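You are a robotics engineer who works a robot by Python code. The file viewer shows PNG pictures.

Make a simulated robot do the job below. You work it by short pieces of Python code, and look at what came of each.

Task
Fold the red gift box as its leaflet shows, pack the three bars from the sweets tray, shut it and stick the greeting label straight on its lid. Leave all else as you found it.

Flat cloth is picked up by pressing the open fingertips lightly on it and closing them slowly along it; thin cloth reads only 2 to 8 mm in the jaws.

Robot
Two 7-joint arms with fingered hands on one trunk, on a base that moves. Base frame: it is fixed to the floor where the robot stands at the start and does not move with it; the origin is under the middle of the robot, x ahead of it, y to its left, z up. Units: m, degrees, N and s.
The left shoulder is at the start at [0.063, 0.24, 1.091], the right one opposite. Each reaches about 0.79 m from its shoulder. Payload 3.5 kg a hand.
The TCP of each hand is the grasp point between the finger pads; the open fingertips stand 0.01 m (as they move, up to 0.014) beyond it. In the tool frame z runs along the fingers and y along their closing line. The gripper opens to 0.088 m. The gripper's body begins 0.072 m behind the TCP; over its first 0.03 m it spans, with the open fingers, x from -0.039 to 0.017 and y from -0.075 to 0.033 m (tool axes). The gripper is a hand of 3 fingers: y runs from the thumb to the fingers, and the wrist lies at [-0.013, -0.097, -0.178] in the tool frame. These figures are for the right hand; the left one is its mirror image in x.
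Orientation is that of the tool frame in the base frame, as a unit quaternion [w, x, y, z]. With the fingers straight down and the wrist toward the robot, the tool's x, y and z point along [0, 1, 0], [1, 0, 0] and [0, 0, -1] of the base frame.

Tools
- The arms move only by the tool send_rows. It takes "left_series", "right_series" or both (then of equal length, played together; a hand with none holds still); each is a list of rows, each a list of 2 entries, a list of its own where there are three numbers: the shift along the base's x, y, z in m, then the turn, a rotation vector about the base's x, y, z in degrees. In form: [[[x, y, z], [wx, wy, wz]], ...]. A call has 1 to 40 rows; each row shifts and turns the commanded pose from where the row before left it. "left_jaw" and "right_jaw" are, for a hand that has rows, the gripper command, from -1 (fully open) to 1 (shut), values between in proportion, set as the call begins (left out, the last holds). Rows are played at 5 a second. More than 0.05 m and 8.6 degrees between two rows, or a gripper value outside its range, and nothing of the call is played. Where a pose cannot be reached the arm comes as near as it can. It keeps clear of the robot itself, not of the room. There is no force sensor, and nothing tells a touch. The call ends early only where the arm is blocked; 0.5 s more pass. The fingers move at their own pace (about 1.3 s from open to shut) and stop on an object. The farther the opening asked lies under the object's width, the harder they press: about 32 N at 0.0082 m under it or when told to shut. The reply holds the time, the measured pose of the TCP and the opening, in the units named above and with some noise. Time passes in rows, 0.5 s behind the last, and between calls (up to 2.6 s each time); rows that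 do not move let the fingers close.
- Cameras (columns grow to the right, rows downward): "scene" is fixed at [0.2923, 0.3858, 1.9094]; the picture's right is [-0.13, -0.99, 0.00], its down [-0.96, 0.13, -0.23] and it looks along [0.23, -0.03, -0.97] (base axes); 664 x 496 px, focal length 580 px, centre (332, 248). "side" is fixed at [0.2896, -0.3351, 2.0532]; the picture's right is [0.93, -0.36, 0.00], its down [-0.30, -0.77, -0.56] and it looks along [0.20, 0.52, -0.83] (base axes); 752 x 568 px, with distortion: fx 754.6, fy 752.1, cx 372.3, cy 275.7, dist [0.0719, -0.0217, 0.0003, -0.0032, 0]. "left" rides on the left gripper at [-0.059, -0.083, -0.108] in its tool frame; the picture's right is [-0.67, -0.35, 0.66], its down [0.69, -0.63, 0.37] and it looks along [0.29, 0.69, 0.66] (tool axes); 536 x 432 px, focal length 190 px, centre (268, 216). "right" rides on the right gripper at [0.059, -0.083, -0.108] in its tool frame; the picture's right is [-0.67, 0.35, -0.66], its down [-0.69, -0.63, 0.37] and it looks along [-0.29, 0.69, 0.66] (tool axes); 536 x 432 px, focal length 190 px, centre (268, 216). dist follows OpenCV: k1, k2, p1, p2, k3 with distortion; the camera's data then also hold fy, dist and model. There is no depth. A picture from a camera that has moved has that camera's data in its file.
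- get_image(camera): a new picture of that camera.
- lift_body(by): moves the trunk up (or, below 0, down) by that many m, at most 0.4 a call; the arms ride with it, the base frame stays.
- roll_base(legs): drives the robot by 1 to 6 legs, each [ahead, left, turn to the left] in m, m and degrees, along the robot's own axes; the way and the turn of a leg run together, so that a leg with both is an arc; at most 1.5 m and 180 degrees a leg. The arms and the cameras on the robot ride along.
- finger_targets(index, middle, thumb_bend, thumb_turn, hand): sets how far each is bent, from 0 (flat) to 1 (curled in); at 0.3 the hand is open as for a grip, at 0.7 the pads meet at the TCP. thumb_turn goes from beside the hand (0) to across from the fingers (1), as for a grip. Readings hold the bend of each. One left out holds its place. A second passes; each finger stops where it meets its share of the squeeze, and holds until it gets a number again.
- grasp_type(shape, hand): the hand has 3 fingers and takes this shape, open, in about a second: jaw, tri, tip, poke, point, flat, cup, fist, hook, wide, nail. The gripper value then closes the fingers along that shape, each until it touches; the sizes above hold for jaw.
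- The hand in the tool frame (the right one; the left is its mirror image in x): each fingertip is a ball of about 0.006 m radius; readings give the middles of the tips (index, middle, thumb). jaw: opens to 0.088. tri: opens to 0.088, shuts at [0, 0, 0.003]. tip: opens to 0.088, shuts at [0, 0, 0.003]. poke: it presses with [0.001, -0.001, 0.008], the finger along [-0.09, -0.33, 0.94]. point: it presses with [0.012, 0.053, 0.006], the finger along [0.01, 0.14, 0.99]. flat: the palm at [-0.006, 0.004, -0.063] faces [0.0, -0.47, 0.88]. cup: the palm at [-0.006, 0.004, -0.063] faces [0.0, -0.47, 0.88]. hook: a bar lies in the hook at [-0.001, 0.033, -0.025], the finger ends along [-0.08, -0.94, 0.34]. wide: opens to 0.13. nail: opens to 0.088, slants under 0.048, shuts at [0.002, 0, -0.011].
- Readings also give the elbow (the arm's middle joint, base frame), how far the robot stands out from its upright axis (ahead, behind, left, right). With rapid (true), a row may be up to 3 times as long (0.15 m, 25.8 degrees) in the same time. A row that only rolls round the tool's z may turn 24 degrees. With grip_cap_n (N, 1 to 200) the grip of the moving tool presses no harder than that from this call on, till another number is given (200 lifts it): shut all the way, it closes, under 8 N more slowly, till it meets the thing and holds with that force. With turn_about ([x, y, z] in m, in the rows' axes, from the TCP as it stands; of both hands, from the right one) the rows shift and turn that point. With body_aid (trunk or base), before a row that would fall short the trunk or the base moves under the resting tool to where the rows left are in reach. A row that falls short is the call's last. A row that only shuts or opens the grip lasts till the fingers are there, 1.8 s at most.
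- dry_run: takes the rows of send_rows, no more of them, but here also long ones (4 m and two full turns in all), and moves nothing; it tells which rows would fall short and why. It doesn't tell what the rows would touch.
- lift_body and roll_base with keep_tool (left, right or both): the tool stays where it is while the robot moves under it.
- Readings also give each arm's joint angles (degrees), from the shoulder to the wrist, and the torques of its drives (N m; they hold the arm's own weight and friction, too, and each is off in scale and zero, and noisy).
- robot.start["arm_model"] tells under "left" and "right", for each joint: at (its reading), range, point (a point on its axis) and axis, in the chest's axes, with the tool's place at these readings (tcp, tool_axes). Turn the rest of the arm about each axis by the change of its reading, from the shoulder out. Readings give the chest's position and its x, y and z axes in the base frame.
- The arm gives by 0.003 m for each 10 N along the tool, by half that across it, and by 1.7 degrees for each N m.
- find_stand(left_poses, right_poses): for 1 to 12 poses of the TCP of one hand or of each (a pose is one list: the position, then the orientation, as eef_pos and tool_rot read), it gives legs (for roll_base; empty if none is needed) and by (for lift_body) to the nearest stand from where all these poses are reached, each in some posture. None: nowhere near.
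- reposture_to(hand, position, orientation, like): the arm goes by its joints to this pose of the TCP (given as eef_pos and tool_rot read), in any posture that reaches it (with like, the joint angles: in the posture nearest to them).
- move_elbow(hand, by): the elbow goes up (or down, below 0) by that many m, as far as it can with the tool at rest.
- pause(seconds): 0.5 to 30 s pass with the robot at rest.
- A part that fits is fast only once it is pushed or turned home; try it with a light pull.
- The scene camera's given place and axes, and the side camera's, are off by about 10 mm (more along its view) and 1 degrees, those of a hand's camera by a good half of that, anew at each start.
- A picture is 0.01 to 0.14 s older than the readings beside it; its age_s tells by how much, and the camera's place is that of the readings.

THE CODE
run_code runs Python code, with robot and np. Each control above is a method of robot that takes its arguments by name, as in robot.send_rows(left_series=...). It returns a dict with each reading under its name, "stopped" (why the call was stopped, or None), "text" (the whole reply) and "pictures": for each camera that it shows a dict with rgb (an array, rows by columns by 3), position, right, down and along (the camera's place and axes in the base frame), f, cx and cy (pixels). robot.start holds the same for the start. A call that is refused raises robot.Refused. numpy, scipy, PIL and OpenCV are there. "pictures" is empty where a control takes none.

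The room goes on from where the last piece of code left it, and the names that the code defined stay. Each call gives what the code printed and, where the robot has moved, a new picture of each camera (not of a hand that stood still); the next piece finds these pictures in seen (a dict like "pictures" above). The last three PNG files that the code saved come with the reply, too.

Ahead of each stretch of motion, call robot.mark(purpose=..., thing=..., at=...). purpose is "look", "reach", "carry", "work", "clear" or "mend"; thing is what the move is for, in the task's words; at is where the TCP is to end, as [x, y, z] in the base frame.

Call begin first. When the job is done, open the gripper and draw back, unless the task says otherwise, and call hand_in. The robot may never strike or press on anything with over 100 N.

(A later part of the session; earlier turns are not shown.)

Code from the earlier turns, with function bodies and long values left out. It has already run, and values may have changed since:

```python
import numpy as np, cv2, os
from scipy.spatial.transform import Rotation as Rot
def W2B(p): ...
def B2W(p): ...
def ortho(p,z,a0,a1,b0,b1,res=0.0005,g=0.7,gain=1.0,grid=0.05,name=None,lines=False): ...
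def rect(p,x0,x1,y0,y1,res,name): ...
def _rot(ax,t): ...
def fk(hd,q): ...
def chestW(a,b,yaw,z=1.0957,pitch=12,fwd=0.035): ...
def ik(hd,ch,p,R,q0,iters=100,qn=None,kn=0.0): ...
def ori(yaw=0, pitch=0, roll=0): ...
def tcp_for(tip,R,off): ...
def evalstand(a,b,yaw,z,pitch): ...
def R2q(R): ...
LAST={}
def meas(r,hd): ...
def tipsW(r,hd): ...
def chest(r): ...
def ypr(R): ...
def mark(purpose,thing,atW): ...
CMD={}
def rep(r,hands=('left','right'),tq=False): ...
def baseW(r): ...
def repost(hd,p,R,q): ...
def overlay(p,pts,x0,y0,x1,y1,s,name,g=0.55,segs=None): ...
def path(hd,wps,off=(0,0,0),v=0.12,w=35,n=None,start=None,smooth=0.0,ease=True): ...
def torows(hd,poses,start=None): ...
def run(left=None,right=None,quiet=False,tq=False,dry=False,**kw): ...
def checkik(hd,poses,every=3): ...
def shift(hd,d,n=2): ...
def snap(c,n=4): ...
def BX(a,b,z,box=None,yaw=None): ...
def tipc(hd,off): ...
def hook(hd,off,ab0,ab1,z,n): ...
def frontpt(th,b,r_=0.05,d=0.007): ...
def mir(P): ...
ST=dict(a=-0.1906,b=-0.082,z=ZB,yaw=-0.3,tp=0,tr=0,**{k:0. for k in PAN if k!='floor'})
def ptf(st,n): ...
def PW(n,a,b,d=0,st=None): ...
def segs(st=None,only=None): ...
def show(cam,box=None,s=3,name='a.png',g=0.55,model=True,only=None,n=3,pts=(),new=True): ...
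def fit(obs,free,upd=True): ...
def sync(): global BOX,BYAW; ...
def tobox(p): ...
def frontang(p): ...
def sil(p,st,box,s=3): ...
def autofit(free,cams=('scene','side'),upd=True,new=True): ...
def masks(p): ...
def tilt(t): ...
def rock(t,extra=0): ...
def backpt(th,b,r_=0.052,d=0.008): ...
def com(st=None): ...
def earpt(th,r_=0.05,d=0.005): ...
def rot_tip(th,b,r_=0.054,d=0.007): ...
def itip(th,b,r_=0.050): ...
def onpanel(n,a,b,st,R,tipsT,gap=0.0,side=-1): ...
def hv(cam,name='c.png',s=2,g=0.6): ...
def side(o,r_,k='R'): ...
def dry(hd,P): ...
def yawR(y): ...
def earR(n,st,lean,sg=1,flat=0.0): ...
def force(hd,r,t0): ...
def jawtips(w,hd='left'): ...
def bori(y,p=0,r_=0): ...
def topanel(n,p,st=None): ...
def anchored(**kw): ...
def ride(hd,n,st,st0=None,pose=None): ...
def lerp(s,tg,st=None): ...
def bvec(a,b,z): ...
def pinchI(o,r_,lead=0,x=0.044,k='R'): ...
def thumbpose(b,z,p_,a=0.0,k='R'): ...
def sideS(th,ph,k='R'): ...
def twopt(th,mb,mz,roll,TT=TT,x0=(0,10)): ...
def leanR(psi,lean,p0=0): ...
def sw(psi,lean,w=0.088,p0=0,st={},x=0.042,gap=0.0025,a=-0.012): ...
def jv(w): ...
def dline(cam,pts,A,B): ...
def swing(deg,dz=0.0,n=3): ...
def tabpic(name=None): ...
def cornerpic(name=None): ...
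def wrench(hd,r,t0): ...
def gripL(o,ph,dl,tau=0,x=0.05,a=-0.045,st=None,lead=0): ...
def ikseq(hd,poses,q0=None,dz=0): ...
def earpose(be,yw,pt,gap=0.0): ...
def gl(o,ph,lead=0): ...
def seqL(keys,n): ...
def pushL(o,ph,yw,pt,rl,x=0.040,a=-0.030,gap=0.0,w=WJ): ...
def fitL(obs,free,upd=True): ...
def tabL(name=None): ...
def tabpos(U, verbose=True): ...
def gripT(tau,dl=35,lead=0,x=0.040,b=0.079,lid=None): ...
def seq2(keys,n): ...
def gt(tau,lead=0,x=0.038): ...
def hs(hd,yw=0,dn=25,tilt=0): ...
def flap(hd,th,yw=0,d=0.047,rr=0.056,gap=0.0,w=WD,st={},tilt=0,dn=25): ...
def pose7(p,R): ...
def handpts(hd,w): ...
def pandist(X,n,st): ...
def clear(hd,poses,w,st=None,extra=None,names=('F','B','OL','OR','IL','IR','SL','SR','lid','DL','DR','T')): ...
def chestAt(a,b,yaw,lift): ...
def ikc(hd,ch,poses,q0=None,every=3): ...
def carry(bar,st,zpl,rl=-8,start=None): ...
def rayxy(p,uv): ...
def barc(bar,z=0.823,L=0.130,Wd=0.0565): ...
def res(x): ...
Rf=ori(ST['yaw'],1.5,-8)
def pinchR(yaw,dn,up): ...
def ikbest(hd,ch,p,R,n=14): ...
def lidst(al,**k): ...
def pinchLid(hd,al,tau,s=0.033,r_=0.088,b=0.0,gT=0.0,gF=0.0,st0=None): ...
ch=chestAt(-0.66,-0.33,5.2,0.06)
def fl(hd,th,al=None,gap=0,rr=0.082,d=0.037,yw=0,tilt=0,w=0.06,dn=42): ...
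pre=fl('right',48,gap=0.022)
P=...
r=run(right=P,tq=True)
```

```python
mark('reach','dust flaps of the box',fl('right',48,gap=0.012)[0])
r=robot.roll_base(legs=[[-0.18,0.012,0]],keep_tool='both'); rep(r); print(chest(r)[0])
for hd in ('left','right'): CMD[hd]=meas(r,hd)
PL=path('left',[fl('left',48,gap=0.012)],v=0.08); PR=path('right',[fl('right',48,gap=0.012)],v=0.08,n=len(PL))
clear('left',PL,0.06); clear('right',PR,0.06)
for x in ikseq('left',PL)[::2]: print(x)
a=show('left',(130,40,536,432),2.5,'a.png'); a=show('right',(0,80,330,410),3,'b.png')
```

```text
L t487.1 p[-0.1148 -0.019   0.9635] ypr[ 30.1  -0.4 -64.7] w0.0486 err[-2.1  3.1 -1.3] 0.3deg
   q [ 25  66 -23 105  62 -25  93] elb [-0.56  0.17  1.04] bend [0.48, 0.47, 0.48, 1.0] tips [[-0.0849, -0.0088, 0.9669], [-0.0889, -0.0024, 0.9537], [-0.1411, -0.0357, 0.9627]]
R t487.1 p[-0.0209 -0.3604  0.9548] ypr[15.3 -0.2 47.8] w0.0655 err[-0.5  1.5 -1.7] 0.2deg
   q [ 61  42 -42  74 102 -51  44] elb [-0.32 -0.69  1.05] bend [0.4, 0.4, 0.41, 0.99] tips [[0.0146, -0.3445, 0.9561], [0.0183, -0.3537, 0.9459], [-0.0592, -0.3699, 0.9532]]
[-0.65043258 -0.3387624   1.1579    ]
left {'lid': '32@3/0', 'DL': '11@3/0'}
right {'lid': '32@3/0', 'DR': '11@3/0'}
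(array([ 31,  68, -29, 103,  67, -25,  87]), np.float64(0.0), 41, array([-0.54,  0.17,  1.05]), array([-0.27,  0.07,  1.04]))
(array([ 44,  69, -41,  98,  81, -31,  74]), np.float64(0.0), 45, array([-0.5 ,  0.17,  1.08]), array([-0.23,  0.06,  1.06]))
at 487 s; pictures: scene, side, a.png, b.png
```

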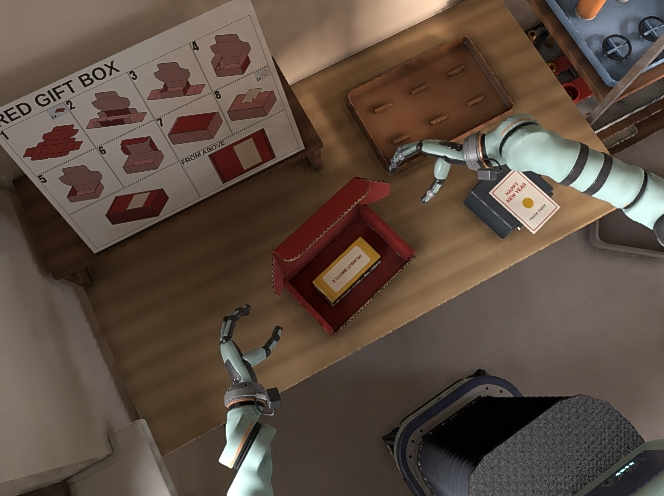

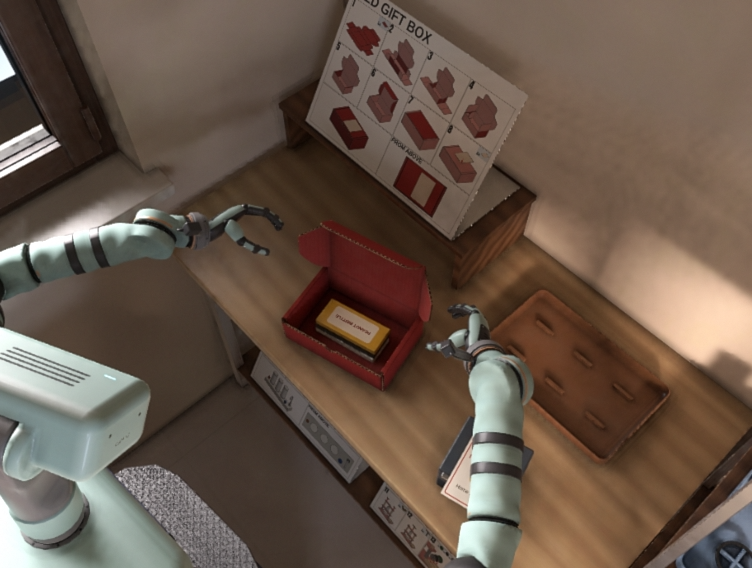

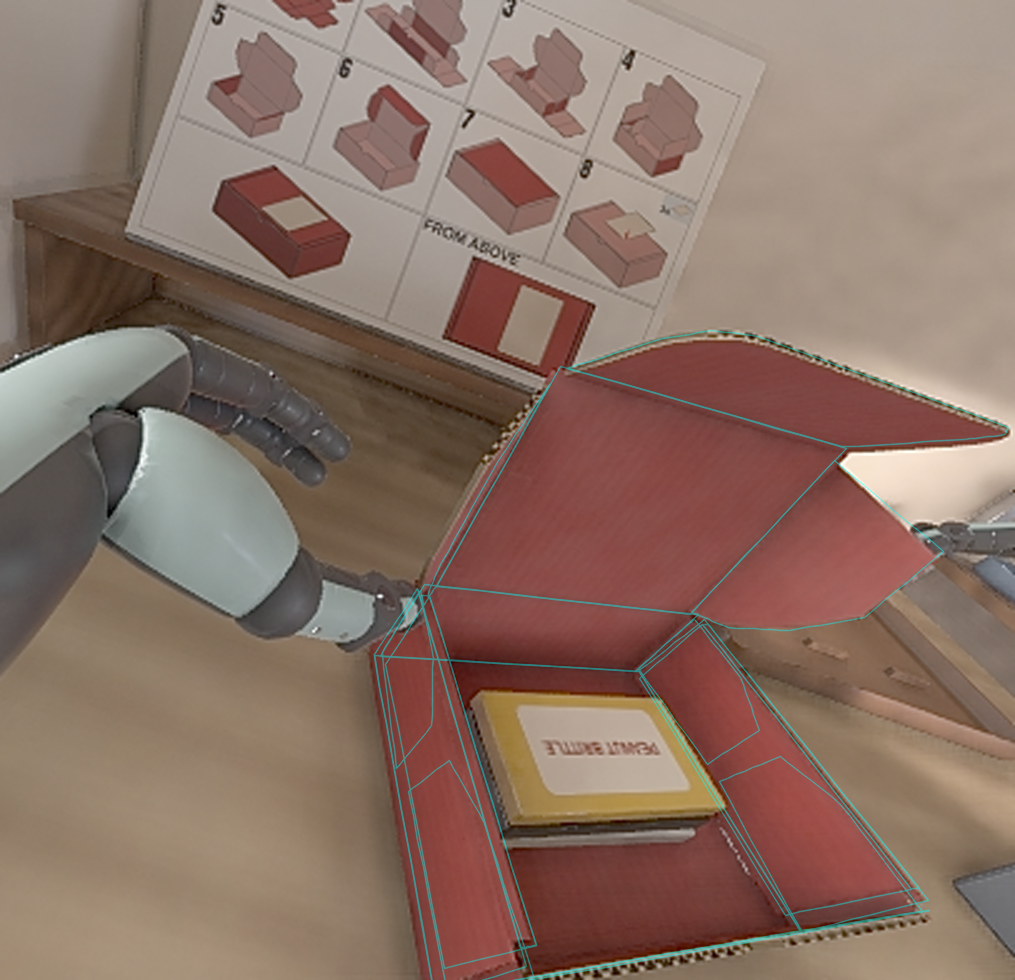

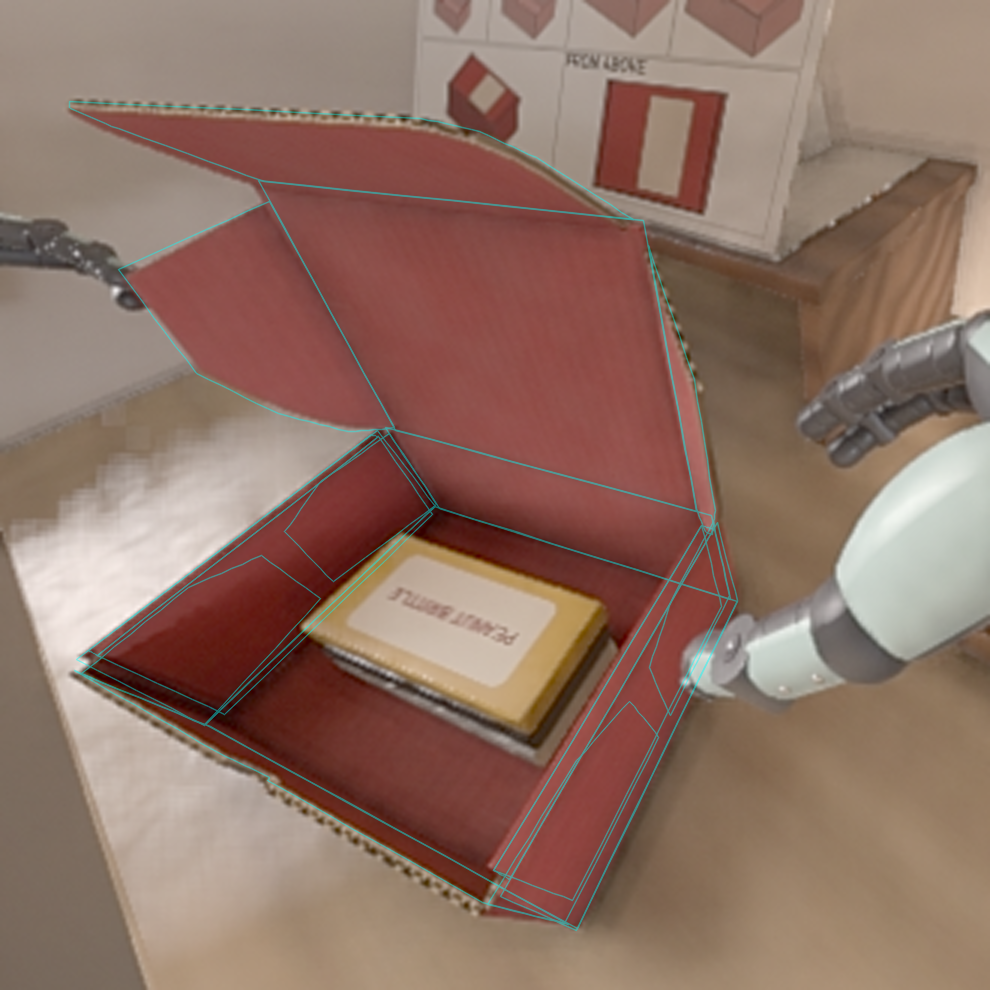

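```python
r=run(left=PL,right=PR,left_jaw=jv(0.06),right_jaw=jv(0.06),grip_cap_n=200,quiet=True)
T0={hd:np.array(r[hd+'_joint torques']) for hd in ('left','right')}
mark('work','dust flaps of the box',fl('right',98)[0])
ths=[48,55,62,69,76,82]
r=run(left=[fl('left',t) for t in ths],right=[fl('right',t) for t in ths])
ST['DL']=ST['DR']=82
show('left',(130,40,536,432),2.5,'a.png'); show('right',(0,60,350,410),3,'b.png'); show('scene',(250,150,450,360),5,'c.png')
```

```text
L t490.1 p[-0.1072 -0.0891  0.9603] ypr[ 16.1  -0.3 -48. ] w0.0607 err[-1.4  1.2  0.5] 0.4deg
   q [ 46  67 -41 104  74 -39  84] elb [-0.49  0.16  1.08] bend [0.42, 0.43, 0.43, 0.99] tips [[-0.0699, -0.0855, 0.9605], [-0.0727, -0.0751, 0.9517], [-0.1428, -0.1006, 0.9589]]
R t490.1 p[-0.0447 -0.3141  0.9615] ypr[15.2 -0.1 47.6] w0.0597 err[-0.5 -1.9  1.7] 0.4deg
   q [ 63  40 -46  80  92 -48  57] elb [-0.31 -0.67  1.05] bend [0.43, 0.43, 0.43, 0.99] tips [[-0.0107, -0.2999, 0.9623], [-0.009, -0.3079, 0.9526], [-0.0815, -0.3216, 0.9599]]
at 490 s; pictures: scene, right, left, side, a.png, b.png, c.png
```

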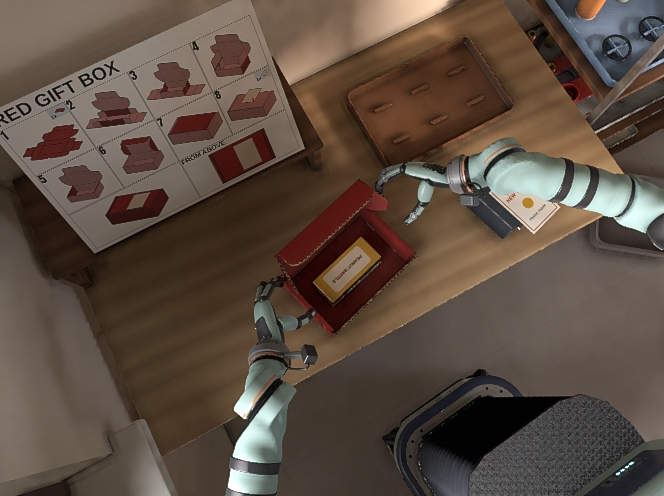

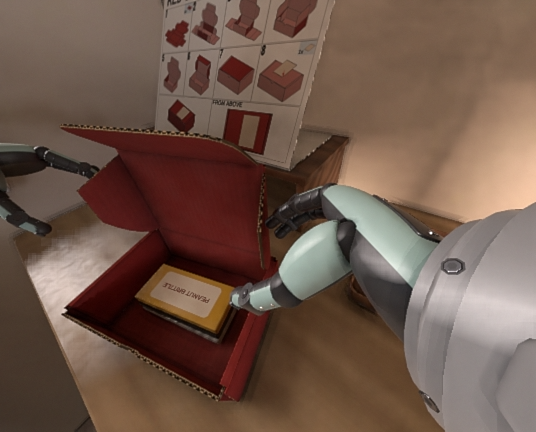

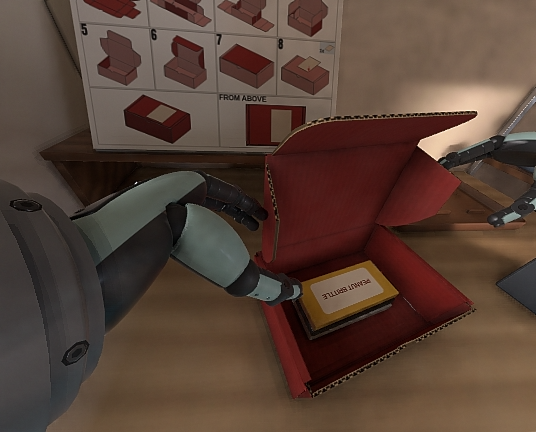

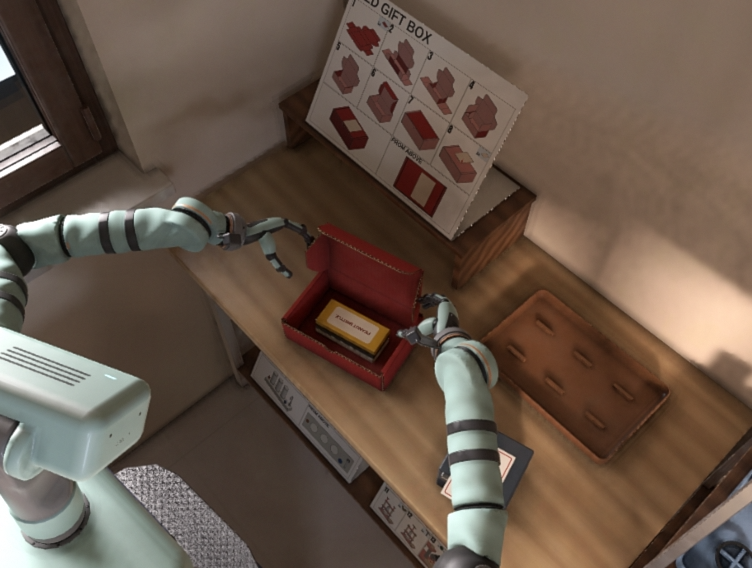

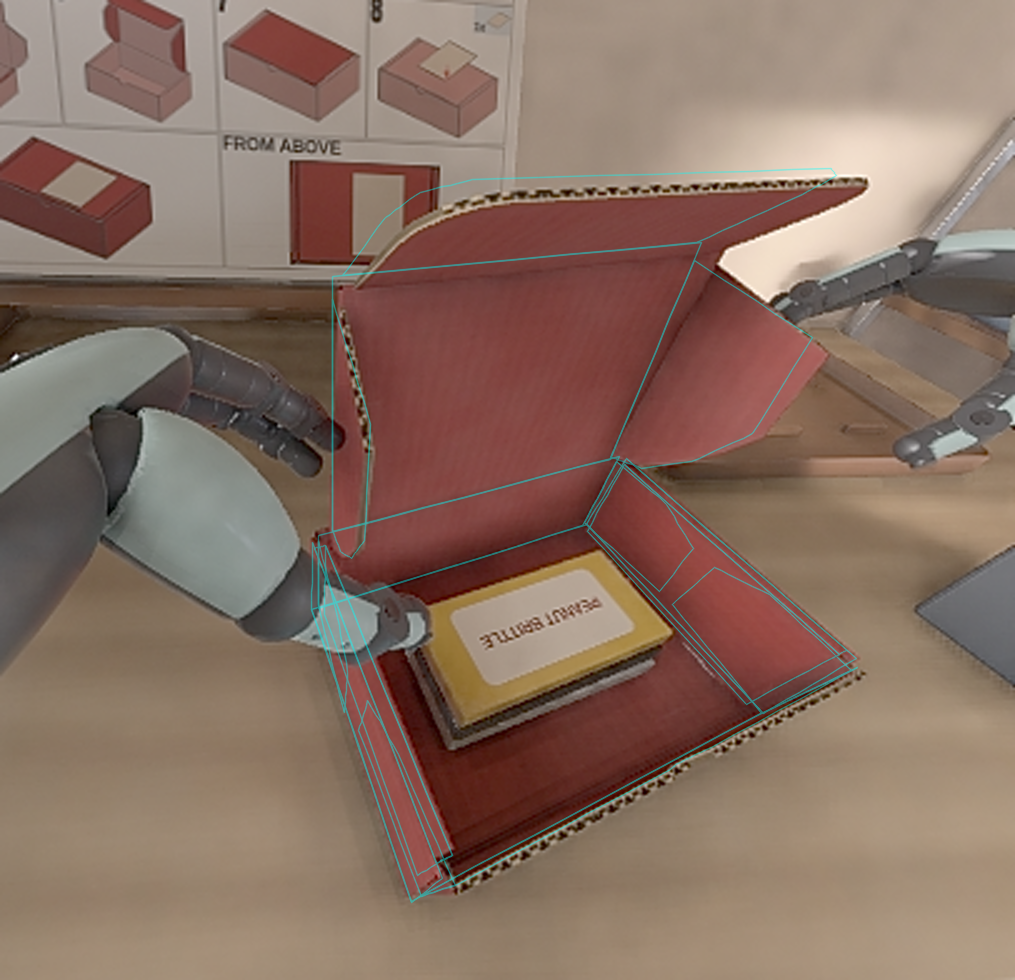

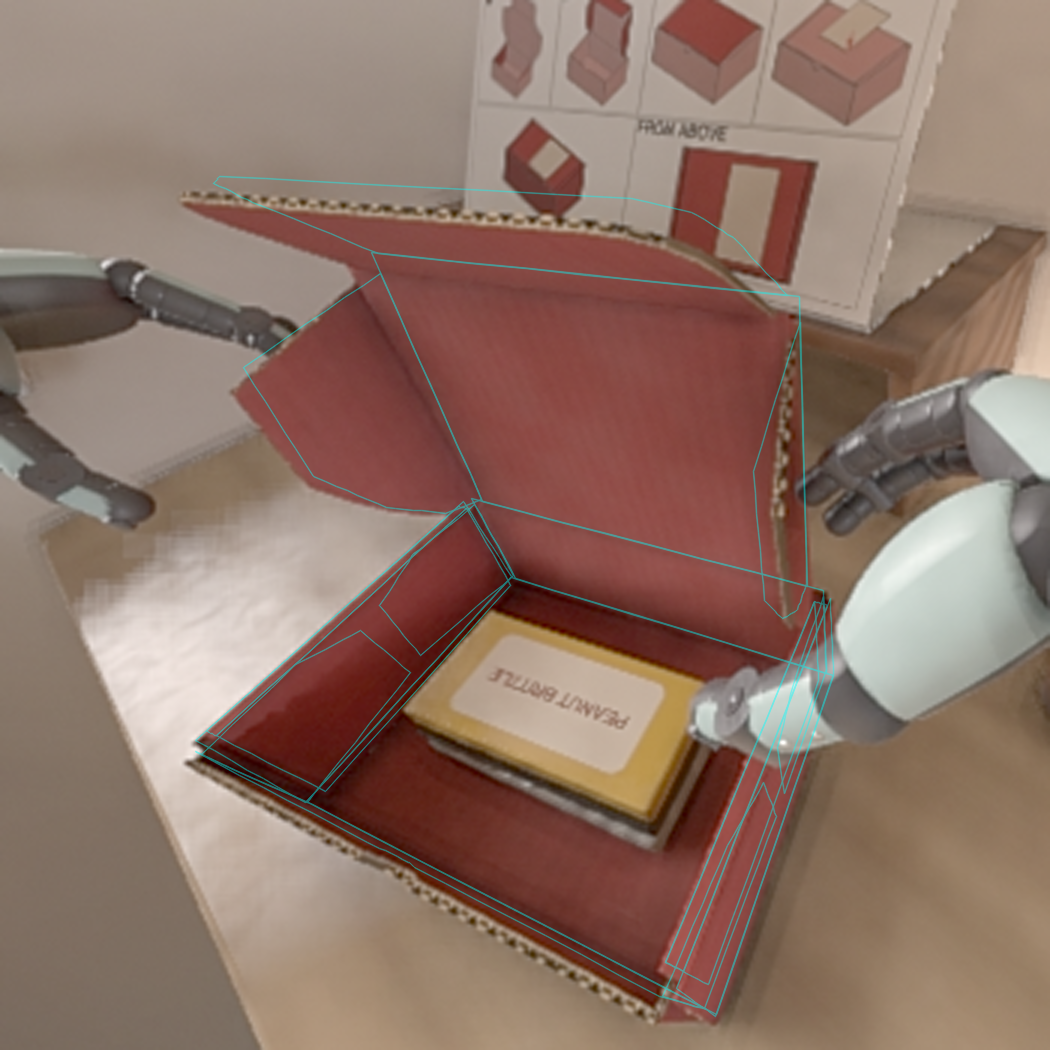

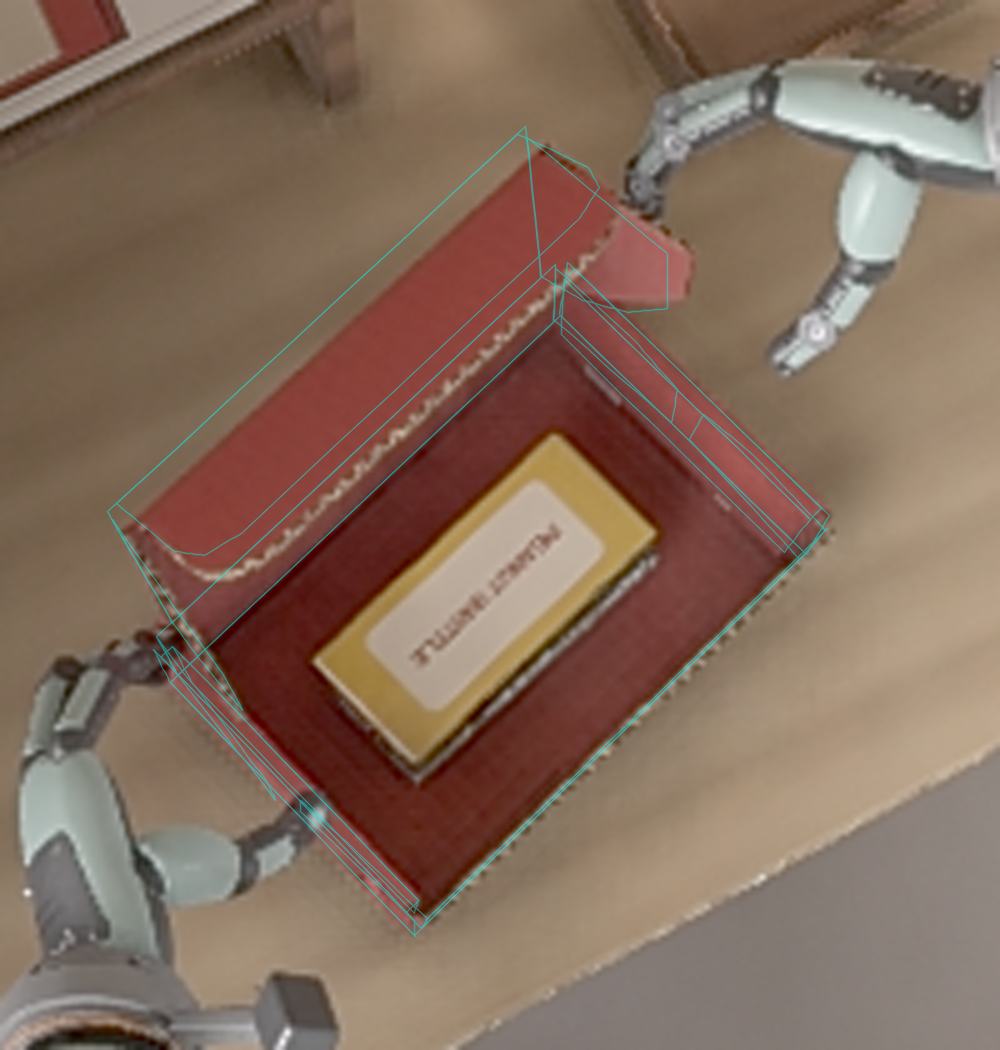

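```python
obs=[('left',(827,352),'DR',0.246,-0.157),('left',(722,250),'lid',0.2735,-0.097),('left',(340,288),'lid',0.2735,0.097),('left',(371,452),'DL',0.246,0.157),('left',(862,675),'F',-0.137,-0.105),('left',(458,888),'F',-0.137,0.105),
('right',(233,391),'DL',0.246,0.157),('right',(350,265),'lid',0.2735,0.097),('right',(797,316),'lid',0.2735,-0.097),('right',(777,510),'DR',0.246,-0.157),('right',(188,763),'F',-0.137,0.105),('right',(655,1018),'F',-0.137,-0.105),
('scene',(691,257),'DR',0.246,-0.157),('scene',(686,299),'DR',0.195,-0.157),('scene',(543,146),'lid',0.2735,-0.097),('scene',(127,528),'lid',0.2735,0.097)]
fitL(obs,['a','b','yaw','lid','DL','DR'])
def inpanel(n,X,st=None):
    R,t=ptf(st or ST,n); return (np.atleast_2d(X)-t)@R
r=LAST['r']
for hd,n in (('left','DL'),('right','DR')): print(hd,np.round(inpanel(n,tipsW(r,hd))-[0.1385,0.097 if hd=='left' else -0.097,0],4).tolist())
```

```text
{'a': -0.0874, 'b': -0.2054, 'yaw': 15.2504, 'lid': -0.4533, 'DL': 79.5325, 'DR': 74.2726} [ 4.2 -1.   0.3 -0.8  1.4 -1.3  1.2 -1.3  0.7 -0.8  1.   1.1 -3.2 -2.2
  0.4 -1.8 -2.4 -2.3 -1.5 -1.7  0.7 -2.3  0.1 -3.2  1.7 -0.5  1.2  1.
  1.3 -0.4  0.4  0.2]
left [[0.0882, 0.0308, -0.0086], [0.0794, 0.0323, -0.0193], [0.0828, 0.1046, 0.0003]]
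right [[0.09, -0.031, -0.0062], [0.0804, -0.0331, -0.0141], [0.0838, -0.1026, 0.0116]]
at 490 s; pictures: none, as the robot has not moved
```

```python
r=LAST['r']
OFF={hd:CMD[hd][1].T@(tipsW(r,hd)[0]-CMD[hd][0]) for hd in ('left','right')}   # index tip against the commanded pose
def tipp(hd,th,al,rr=0.089,d=0.032,g=0.0073):
    n='DL' if hd=='left' else 'DR'; s=1 if hd=='left' else -1
    st=dict(ST,**lidst(al),**{n:th}); R=CMD[hd][1]
    return PW(n,0.1385+rr,s*(0.097+d),-g,st)-R@OFF[hd],R
seqL=[(84,-2.5),(89,-2),(94,-1),(98,1),(99,4),(99,8),(99,12)]; seqR=[(81,-2.5),(88,-2),(94,-1),(98,1),(99,4),(99,8),(99,12)]
print(np.round(tipp('left',79.5,-3)[0]-CMD['left'][0],4),np.round(tipp('right',74.3,-3)[0]-CMD['right'][0],4))
mark('work','lid of the box',tipp('right',99,12)[0])
r=run(left=[tipp('left',*x) for x in seqL],right=[tipp('right',*x) for x in seqR])
ST.update(lidst(12),DL=97,DR=97)
show('left',(130,40,536,432),2.5,'a.png'); show('right',(0,60,350,410),3,'b.png'); show('scene',(250,150,450,360),5,'c.png')
```

```text
[-0.001  -0.0014  0.0009] [-0.0003 -0.0014 -0.001 ]
L t492.0 p[-0.1299 -0.1109  0.9508] ypr[ 16.1  -0.3 -48. ] w0.0590 err[-1.8 -2.2  0.3] 0.4deg
   q [ 42  66 -39 110  66 -41  92] elb [-0.5   0.16  1.06] bend [0.43, 0.43, 0.43, 0.99] tips [[-0.0948, -0.1081, 0.9516], [-0.0954, -0.0969, 0.9422], [-0.1655, -0.1223, 0.9494]]
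R t492.0 p[-0.0742 -0.3099  0.9487] ypr[15.2 -0.1 47.6] w0.0581 err[-0.7 -2.3  0. ] 0.4deg
   q [ 60  42 -47  88  84 -46  65] elb [-0.32 -0.69  1.04] bend [0.44, 0.43, 0.43, 0.99] tips [[-0.0419, -0.2951, 0.9498], [-0.0385, -0.3036, 0.9398], [-0.1111, -0.3173, 0.9471]]
at 492 s; pictures: scene, right, left, side, a.png, b.png, c.png
```

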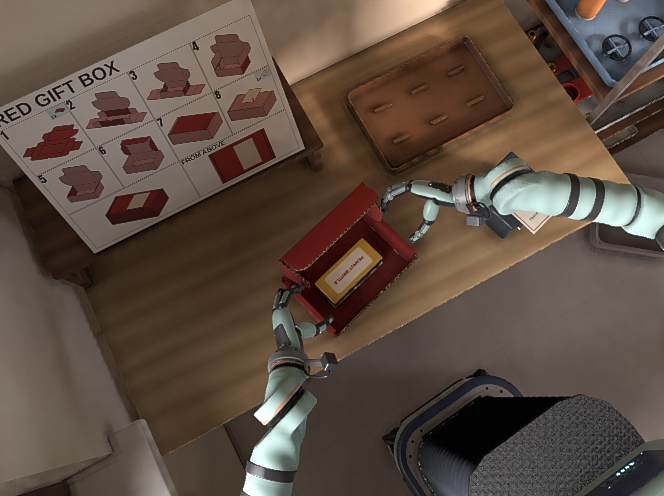

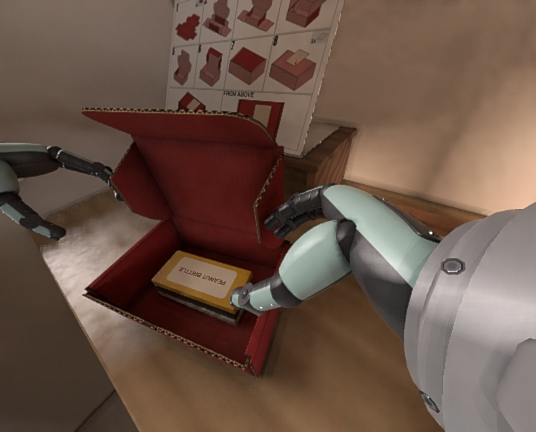

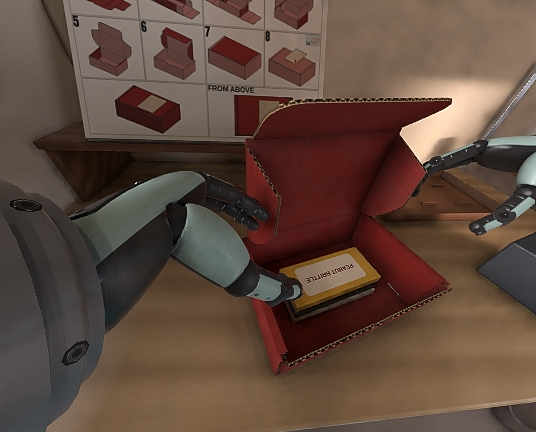

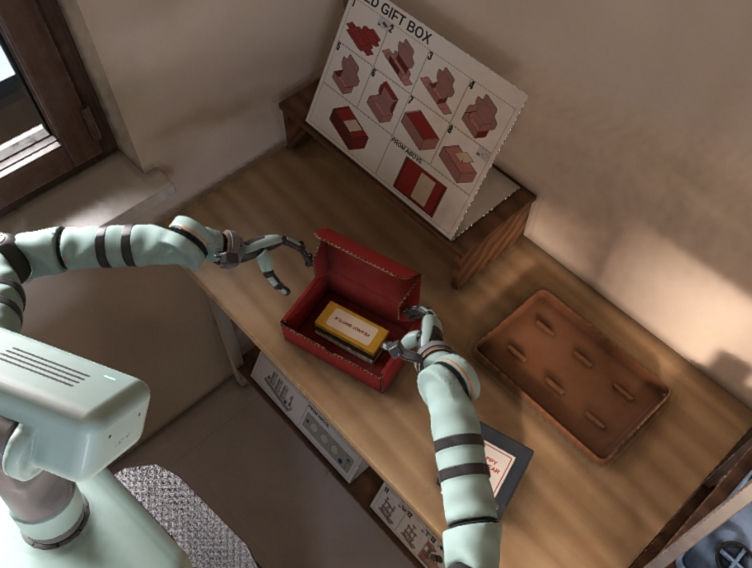

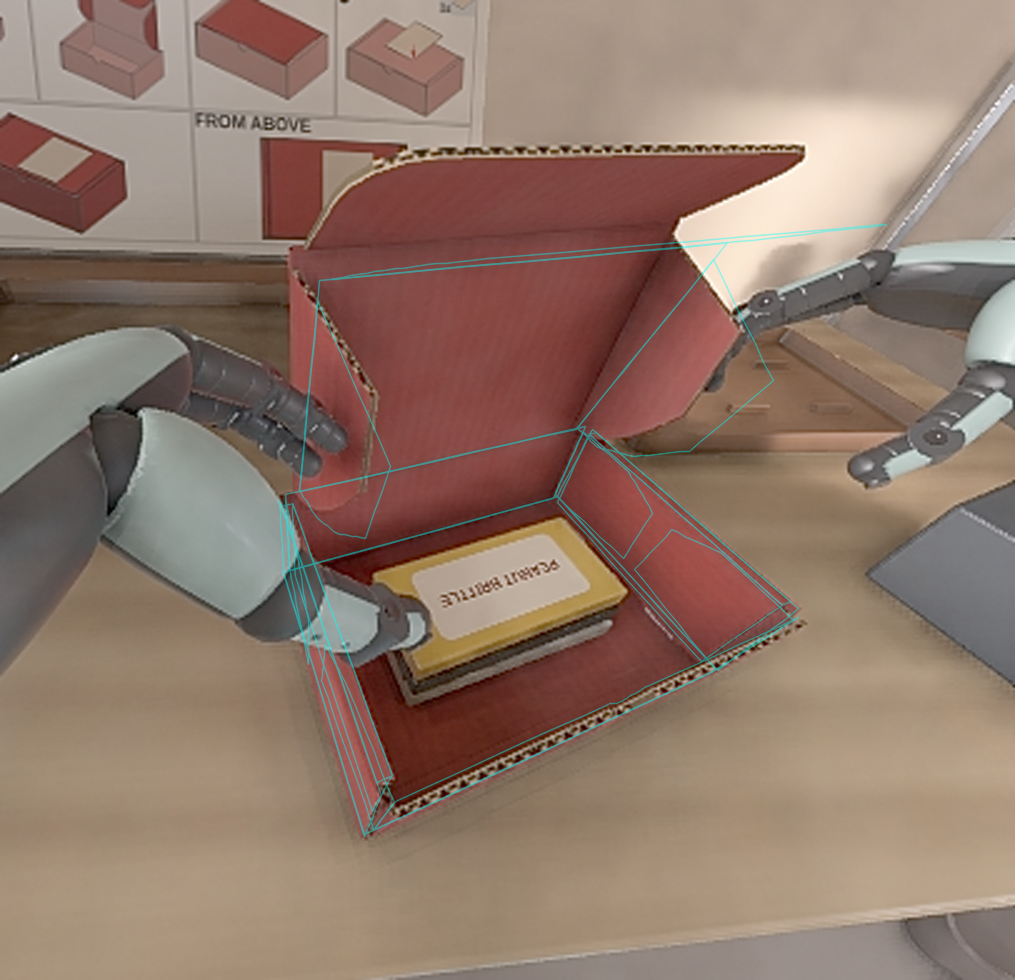

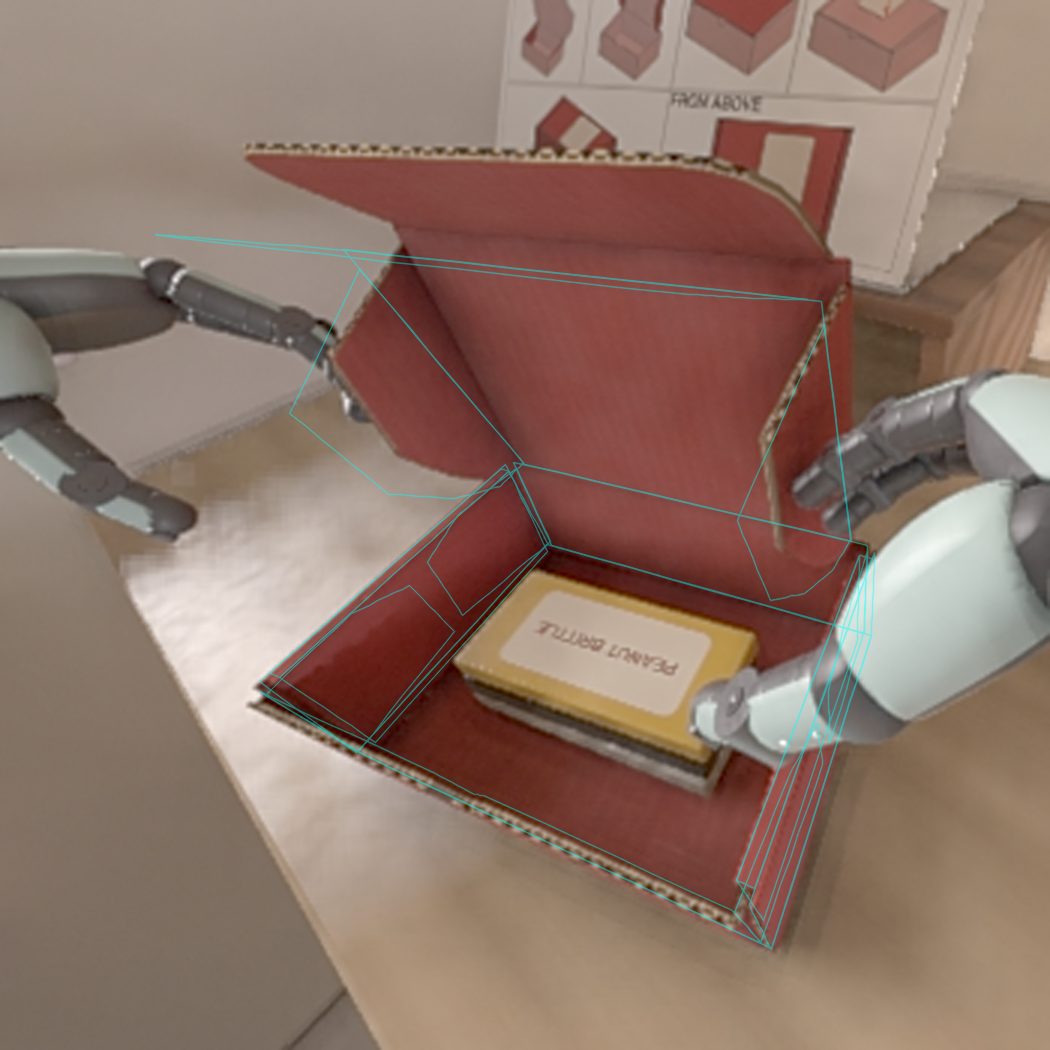

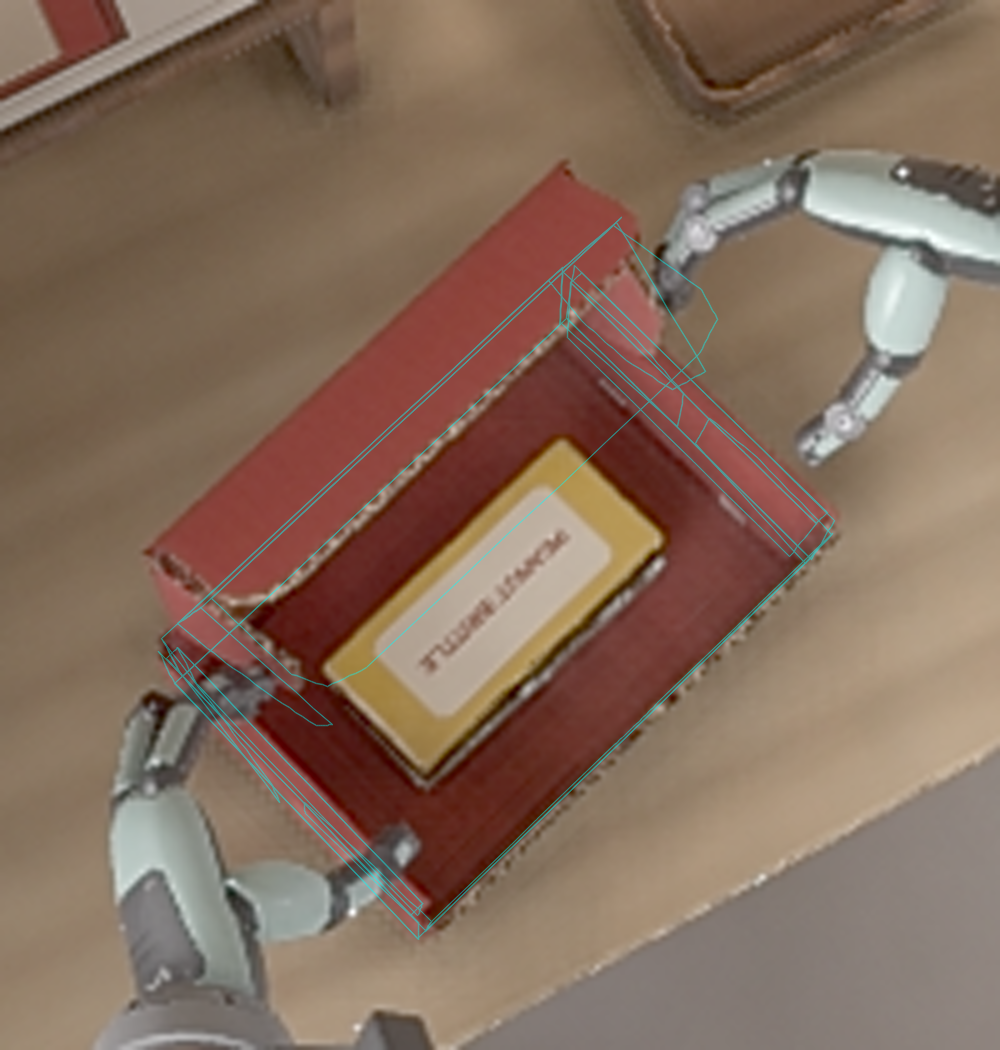

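```python
obs=[('left',(742,334),'DR',0.246,-0.157),('left',(678,220),'lid',0.2735,-0.097),('left',(292,249),'lid',0.2735,0.097),('left',(376,393),'DL',0.246,0.157),('left',(803,625),'F',-0.137,-0.105),
('right',(331,355),'DL',0.246,0.157),('right',(393,222),'lid',0.2735,0.097),('right',(850,260),'lid',0.2735,-0.097),('right',(764,442),'DR',0.246,-0.157),('right',(252,705),'F',-0.137,0.105),
('scene',(565,163),'lid',0.2735,-0.097),('scene',(146,553),'lid',0.2735,0.097),('scene',(838,532),'F',-0.137,-0.105),('scene',(430,935),'F',-0.137,0.105)]
fitL(obs,['a','b','yaw','lid','DL','DR','F'])
r=LAST['r']
for hd,n in (('left','DL'),('right','DR')): print(hd,np.round(inpanel(n,tipsW(r,hd))-[0.1385,0.097 if hd=='left' else -0.097,0],4).tolist(), force(hd,r,T0[hd]))
```

```text
{'a': -0.0816, 'b': -0.2029, 'yaw': 15.4943, 'lid': 5.8431, 'DL': 101.0399, 'DR': 96.0216, 'F': 78.7129} [ 0.1 -0.4  0.5 -0.7  1.1 -1.8  0.4  1.5 -0.3 -0.1  0.1  1.   0.4 -0.8
 -1.7 -1.5  0.1 -0.6 -0.6 -1.1 -0.2 -0.  -0.2 -0.4 -0.2  1.7  1.6 -1. ]
left [[0.084, 0.0545, -0.0085], [0.0745, 0.0505, -0.0189], [0.086, 0.1241, -0.0274]] [ 1.6 -3.2 -1.8]
right [[0.0822, -0.0536, -0.0081], [0.0722, -0.0523, -0.0171], [0.0837, -0.1255, -0.0186]] [ 0.4  2.  -1.2]
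at 492 s; pictures: none, as the robot has not moved
```

```python
ST['F']=85
obs2=obs[:4]+obs[5:9]+obs[10:12]+[('left',(365,838),'OL',-0.07,0.1785),('right',(772,947),'OR',-0.07,-0.1785),('left',(583,428),'B',0.1385,-0.101),('right',(520,465),'B',0.1385,0.101),('left',(803,150),'T',0.333,-0.083),('right',(246,151),'T',0.333,0.083)]
fitL(obs2,['a','b','yaw','lid','DL','DR','T'])
r=LAST['r']
for hd,n in (('left','DL'),('right','DR')): print(hd,np.round(inpanel(n,tipsW(r,hd))-[0.1385,0.097 if hd=='left' else -0.097,0],4).tolist())
show('left',(130,40,536,432),2.5,'a.png',new=False); show('side',(240,180,480,420),4,'b.png'); show('scene',(250,150,450,360),5,'c.png',new=False)
def upgrip(al,th=97,psi=0,s=0.014,bT=0.072,rr=0.090,d=0.034,gT=0.0,gF=0.0,tau=None):
    st=dict(ST,**lidst(al),DL=th,DR=th); 
    if tau is not None: st['T']=tau
    t=PW('T',0.2735+s,bT,-0.0075-gT,st); f=PW('DL',0.1385+rr,0.097+d,-0.008-gF,st)
    inw=yawR(st['yaw'])@[0,-1.,0]
    f0=f.copy()
    for _ in range(4):
        y=f0-t; L=np.linalg.norm(y); y=y/L; z=inw-(inw@y)*y; z/=np.linalg.norm(z); x=np.cross(y,z)
        z=np.cos(np.radians(psi))*z-np.sin(np.radians(psi))*x; x=np.cross(y,z); R=np.column_stack([x,y,z])
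        f0=f-R@[-0.005,0,0.002]
    return ((t+f0)/2-0.001*z,R),L-0.012,st
ch=chest(LAST['r'])
for psi in (-15,0,20,35):
    G=[upgrip(al,psi=psi) for al in (2,15,30,48)]
    print('psi',psi,'w',round(G[0][1],4),'turn',np.degrees(Rot.from_matrix(G[0][0][1]@CMD['left'][1].T).magnitude()).round())
    P=path('left',[g[0] for g in G],v=0.05); ikc('left',ch,P,every=6)
    clear('left',[g[0] for g in G],G[0][1],[g[2] for g in G])
```

```text
{'a': -0.0936, 'b': -0.2066, 'yaw': 15.591, 'lid': 0.3697, 'DL': 101.2803, 'DR': 96.866, 'T': 54.209} [  4.7  -4.3   0.3  -1.    1.3  -2.1   2.9  -2.8  -4.7  -2.5   0.7  -1.
  -1.3  -1.8  -2.3  -4.9  -0.4  -0.4  -0.2  -0.6   9.8  -8.  -10.8  -7.2
   0.9   2.   -3.7   1.7   3.6   0.6  -3.3  -1.1]
left [[0.0788, 0.0496, -0.008], [0.0696, 0.0448, -0.0183], [0.074, 0.119, -0.0273]]
right [[0.0771, -0.0488, -0.008], [0.0672, -0.0464, -0.0169], [0.0717, -0.1204, -0.0195]]
psi -15 w 0.0593 turn 115.0
   0 [ 44  66 -41 108  70 -44  93] e0.0000 m 35 elb [-0.49  0.16  1.07] wr [-0.25 -0.    1.07]
   6 [ 60  64 -48  97  98 -68 108] e0.0000 m 47 elb [-0.44  0.14  1.11] wr [-0.2  -0.01  1.12]
   12 [ 77  53 -59  67 133 -98 126] e0.0000 m 30 elb [-0.38  0.09  1.14] wr [-0.1  -0.    1.15]
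   18 [  87   21   43   14   84 -162  170] e0.0414 m 2 elb [-0.32 -0.03  1.15] wr [-0.04  0.03  1.14]
   24 [ 112   46 -137   62 -162  -82  112] e0.0001 m 2 elb [-0.35  0.02  1.26] wr [-0.09  0.    1.13]
   30 [ 126   49 -145   93 -162  -37   81] e0.0779 m 2 elb [-0.38  0.01  1.32] wr [-0.17 -0.05  1.13]
   32 [ 127   49 -145   99 -162  -27   73] e0.0883 m 2 elb [-0.38  0.02  1.33] wr [-0.19 -0.07  1.13]
left {'OL': '25@3/5', 'IL': '25@3/5', 'SL': '23@3/5', 'lid': '9@3/10', 'DL': '-1@1/0', 'T': '-2@1/10'}
psi 0 w 0.0593 turn 115.0
   0 [ 44  66 -40 108  69 -43  94] e0.0000 m 35 elb [-0.49  0.16  1.07] wr [-0.25 -0.    1.07]
   6 [ 57  64 -46 100  91 -66 115] e0.0000 m 43 elb [-0.45  0.14  1.1 ] wr [-0.21 -0.01  1.11]
   12 [ 73  57 -55  78 123 -91 136] e0.0000 m 35 elb [-0.4   0.11  1.13] wr [-0.13 -0.01  1.15]
   18 [  85   42  -66   38  160 -122  160] e0.0001 m 3 elb [-0.34  0.03  1.15] wr [-0.05  0.02  1.15]
   24 [ 70  57 -52  80 133 -95 164] e0.0000 m 8 elb [-0.4   0.11  1.12] wr [-0.14 -0.    1.14]
   30 [ 56  64 -48 104 102 -73 164] e0.0000 m 7 elb [-0.45  0.15  1.09] wr [-0.22 -0.03  1.1 ]
   32 [ 53  65 -47 109  94 -69 166] e0.0000 m 6 elb [-0.46  0.15  1.09] wr [-0.24 -0.03  1.09]
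left {'OL': '24@3/6', 'IL': '23@3/5', 'SL': '22@3/5', 'lid': '9@3/10', 'DL': '-1@1/0', 'T': '-2@3/10'}
psi 20 w 0.0593 turn 117.0
   0 [ 43  65 -40 109  68 -43  94] e0.0000 m 35 elb [-0.49  0.16  1.07] wr [-0.26 -0.    1.06]
   6 [ 52  64 -42 105  81 -64 123] e0.0000 m 38 elb [-0.46  0.15  1.08] wr [-0.23 -0.02  1.1 ]
   12 [ 65  60 -49  93 105 -83 151] e0.0000 m 21 elb [-0.42  0.12  1.11] wr [-0.18 -0.03  1.14]
   18 [ 84  57 -70  71 139 -90 170] e0.0002 m 2 elb [-0.38  0.09  1.17] wr [-0.11 -0.01  1.16]
   24 [ 95  68 -94  94 128 -55 170] e0.0002 m 2 elb [-0.41  0.12  1.22] wr [-0.18 -0.03  1.14]
   30 [ 127   54 -145  114  162   13  107] e0.0587 m 2 elb [-0.39  0.04  1.33] wr [-0.26 -0.07  1.1 ]
   33 [ 122   56 -145  119  162   29   92] e0.0247 m 2 elb [-0.39  0.05  1.31] wr [-0.29 -0.07  1.06]
left {'F': '40@3/7', 'OL': '20@3/6', 'IL': '21@3/6', 'SL': '18@3/6', 'lid': '8@0/10', 'DL': '-4@1/5', 'T': '-2@1/10'}
psi 35 w 0.0593 turn 120.0
   0 [ 42  65 -39 109  67 -43  95] e0.0001 m 35 elb [-0.5   0.16  1.06] wr [-0.26 -0.    1.06]
   6 [ 48  62 -39 108  73 -64 129] e0.0000 m 35 elb [-0.47  0.15  1.07] wr [-0.24 -0.02  1.09]
   12 [ 60  59 -43 100  92 -83 164] e0.0000 m 8 elb [-0.43  0.13  1.09] wr [-0.2  -0.04  1.13]
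   18 [ 109   61 -112   85  141  -56  170] e0.0002 m 2 elb [-0.39  0.08  1.27] wr [-0.15 -0.04  1.16]
   24 [ 129   55 -144  103  135  -16  170] e0.0002 m 2 elb [-0.4   0.04  1.34] wr [-0.21 -0.06  1.14]
   30 [ 127   49 -145  121  162   37  104] e0.0784 m 2 elb [-0.38  0.02  1.33] wr [-0.29 -0.1   1.08]
   33 [ 118   51 -145  123  161   54   92] e0.0002 m 2 elb [-0.37  0.04  1.29] wr [-0.32 -0.09  1.04]
left {'F': '32@3/7', 'OL': '16@3/7', 'IL': '17@3/6', 'SL': '16@3/7', 'lid': '8@3/10', 'DL': '-7@3/5', 'T': '-2@2/10'}
at 492 s; pictures: a.png, b.png, c.png
```

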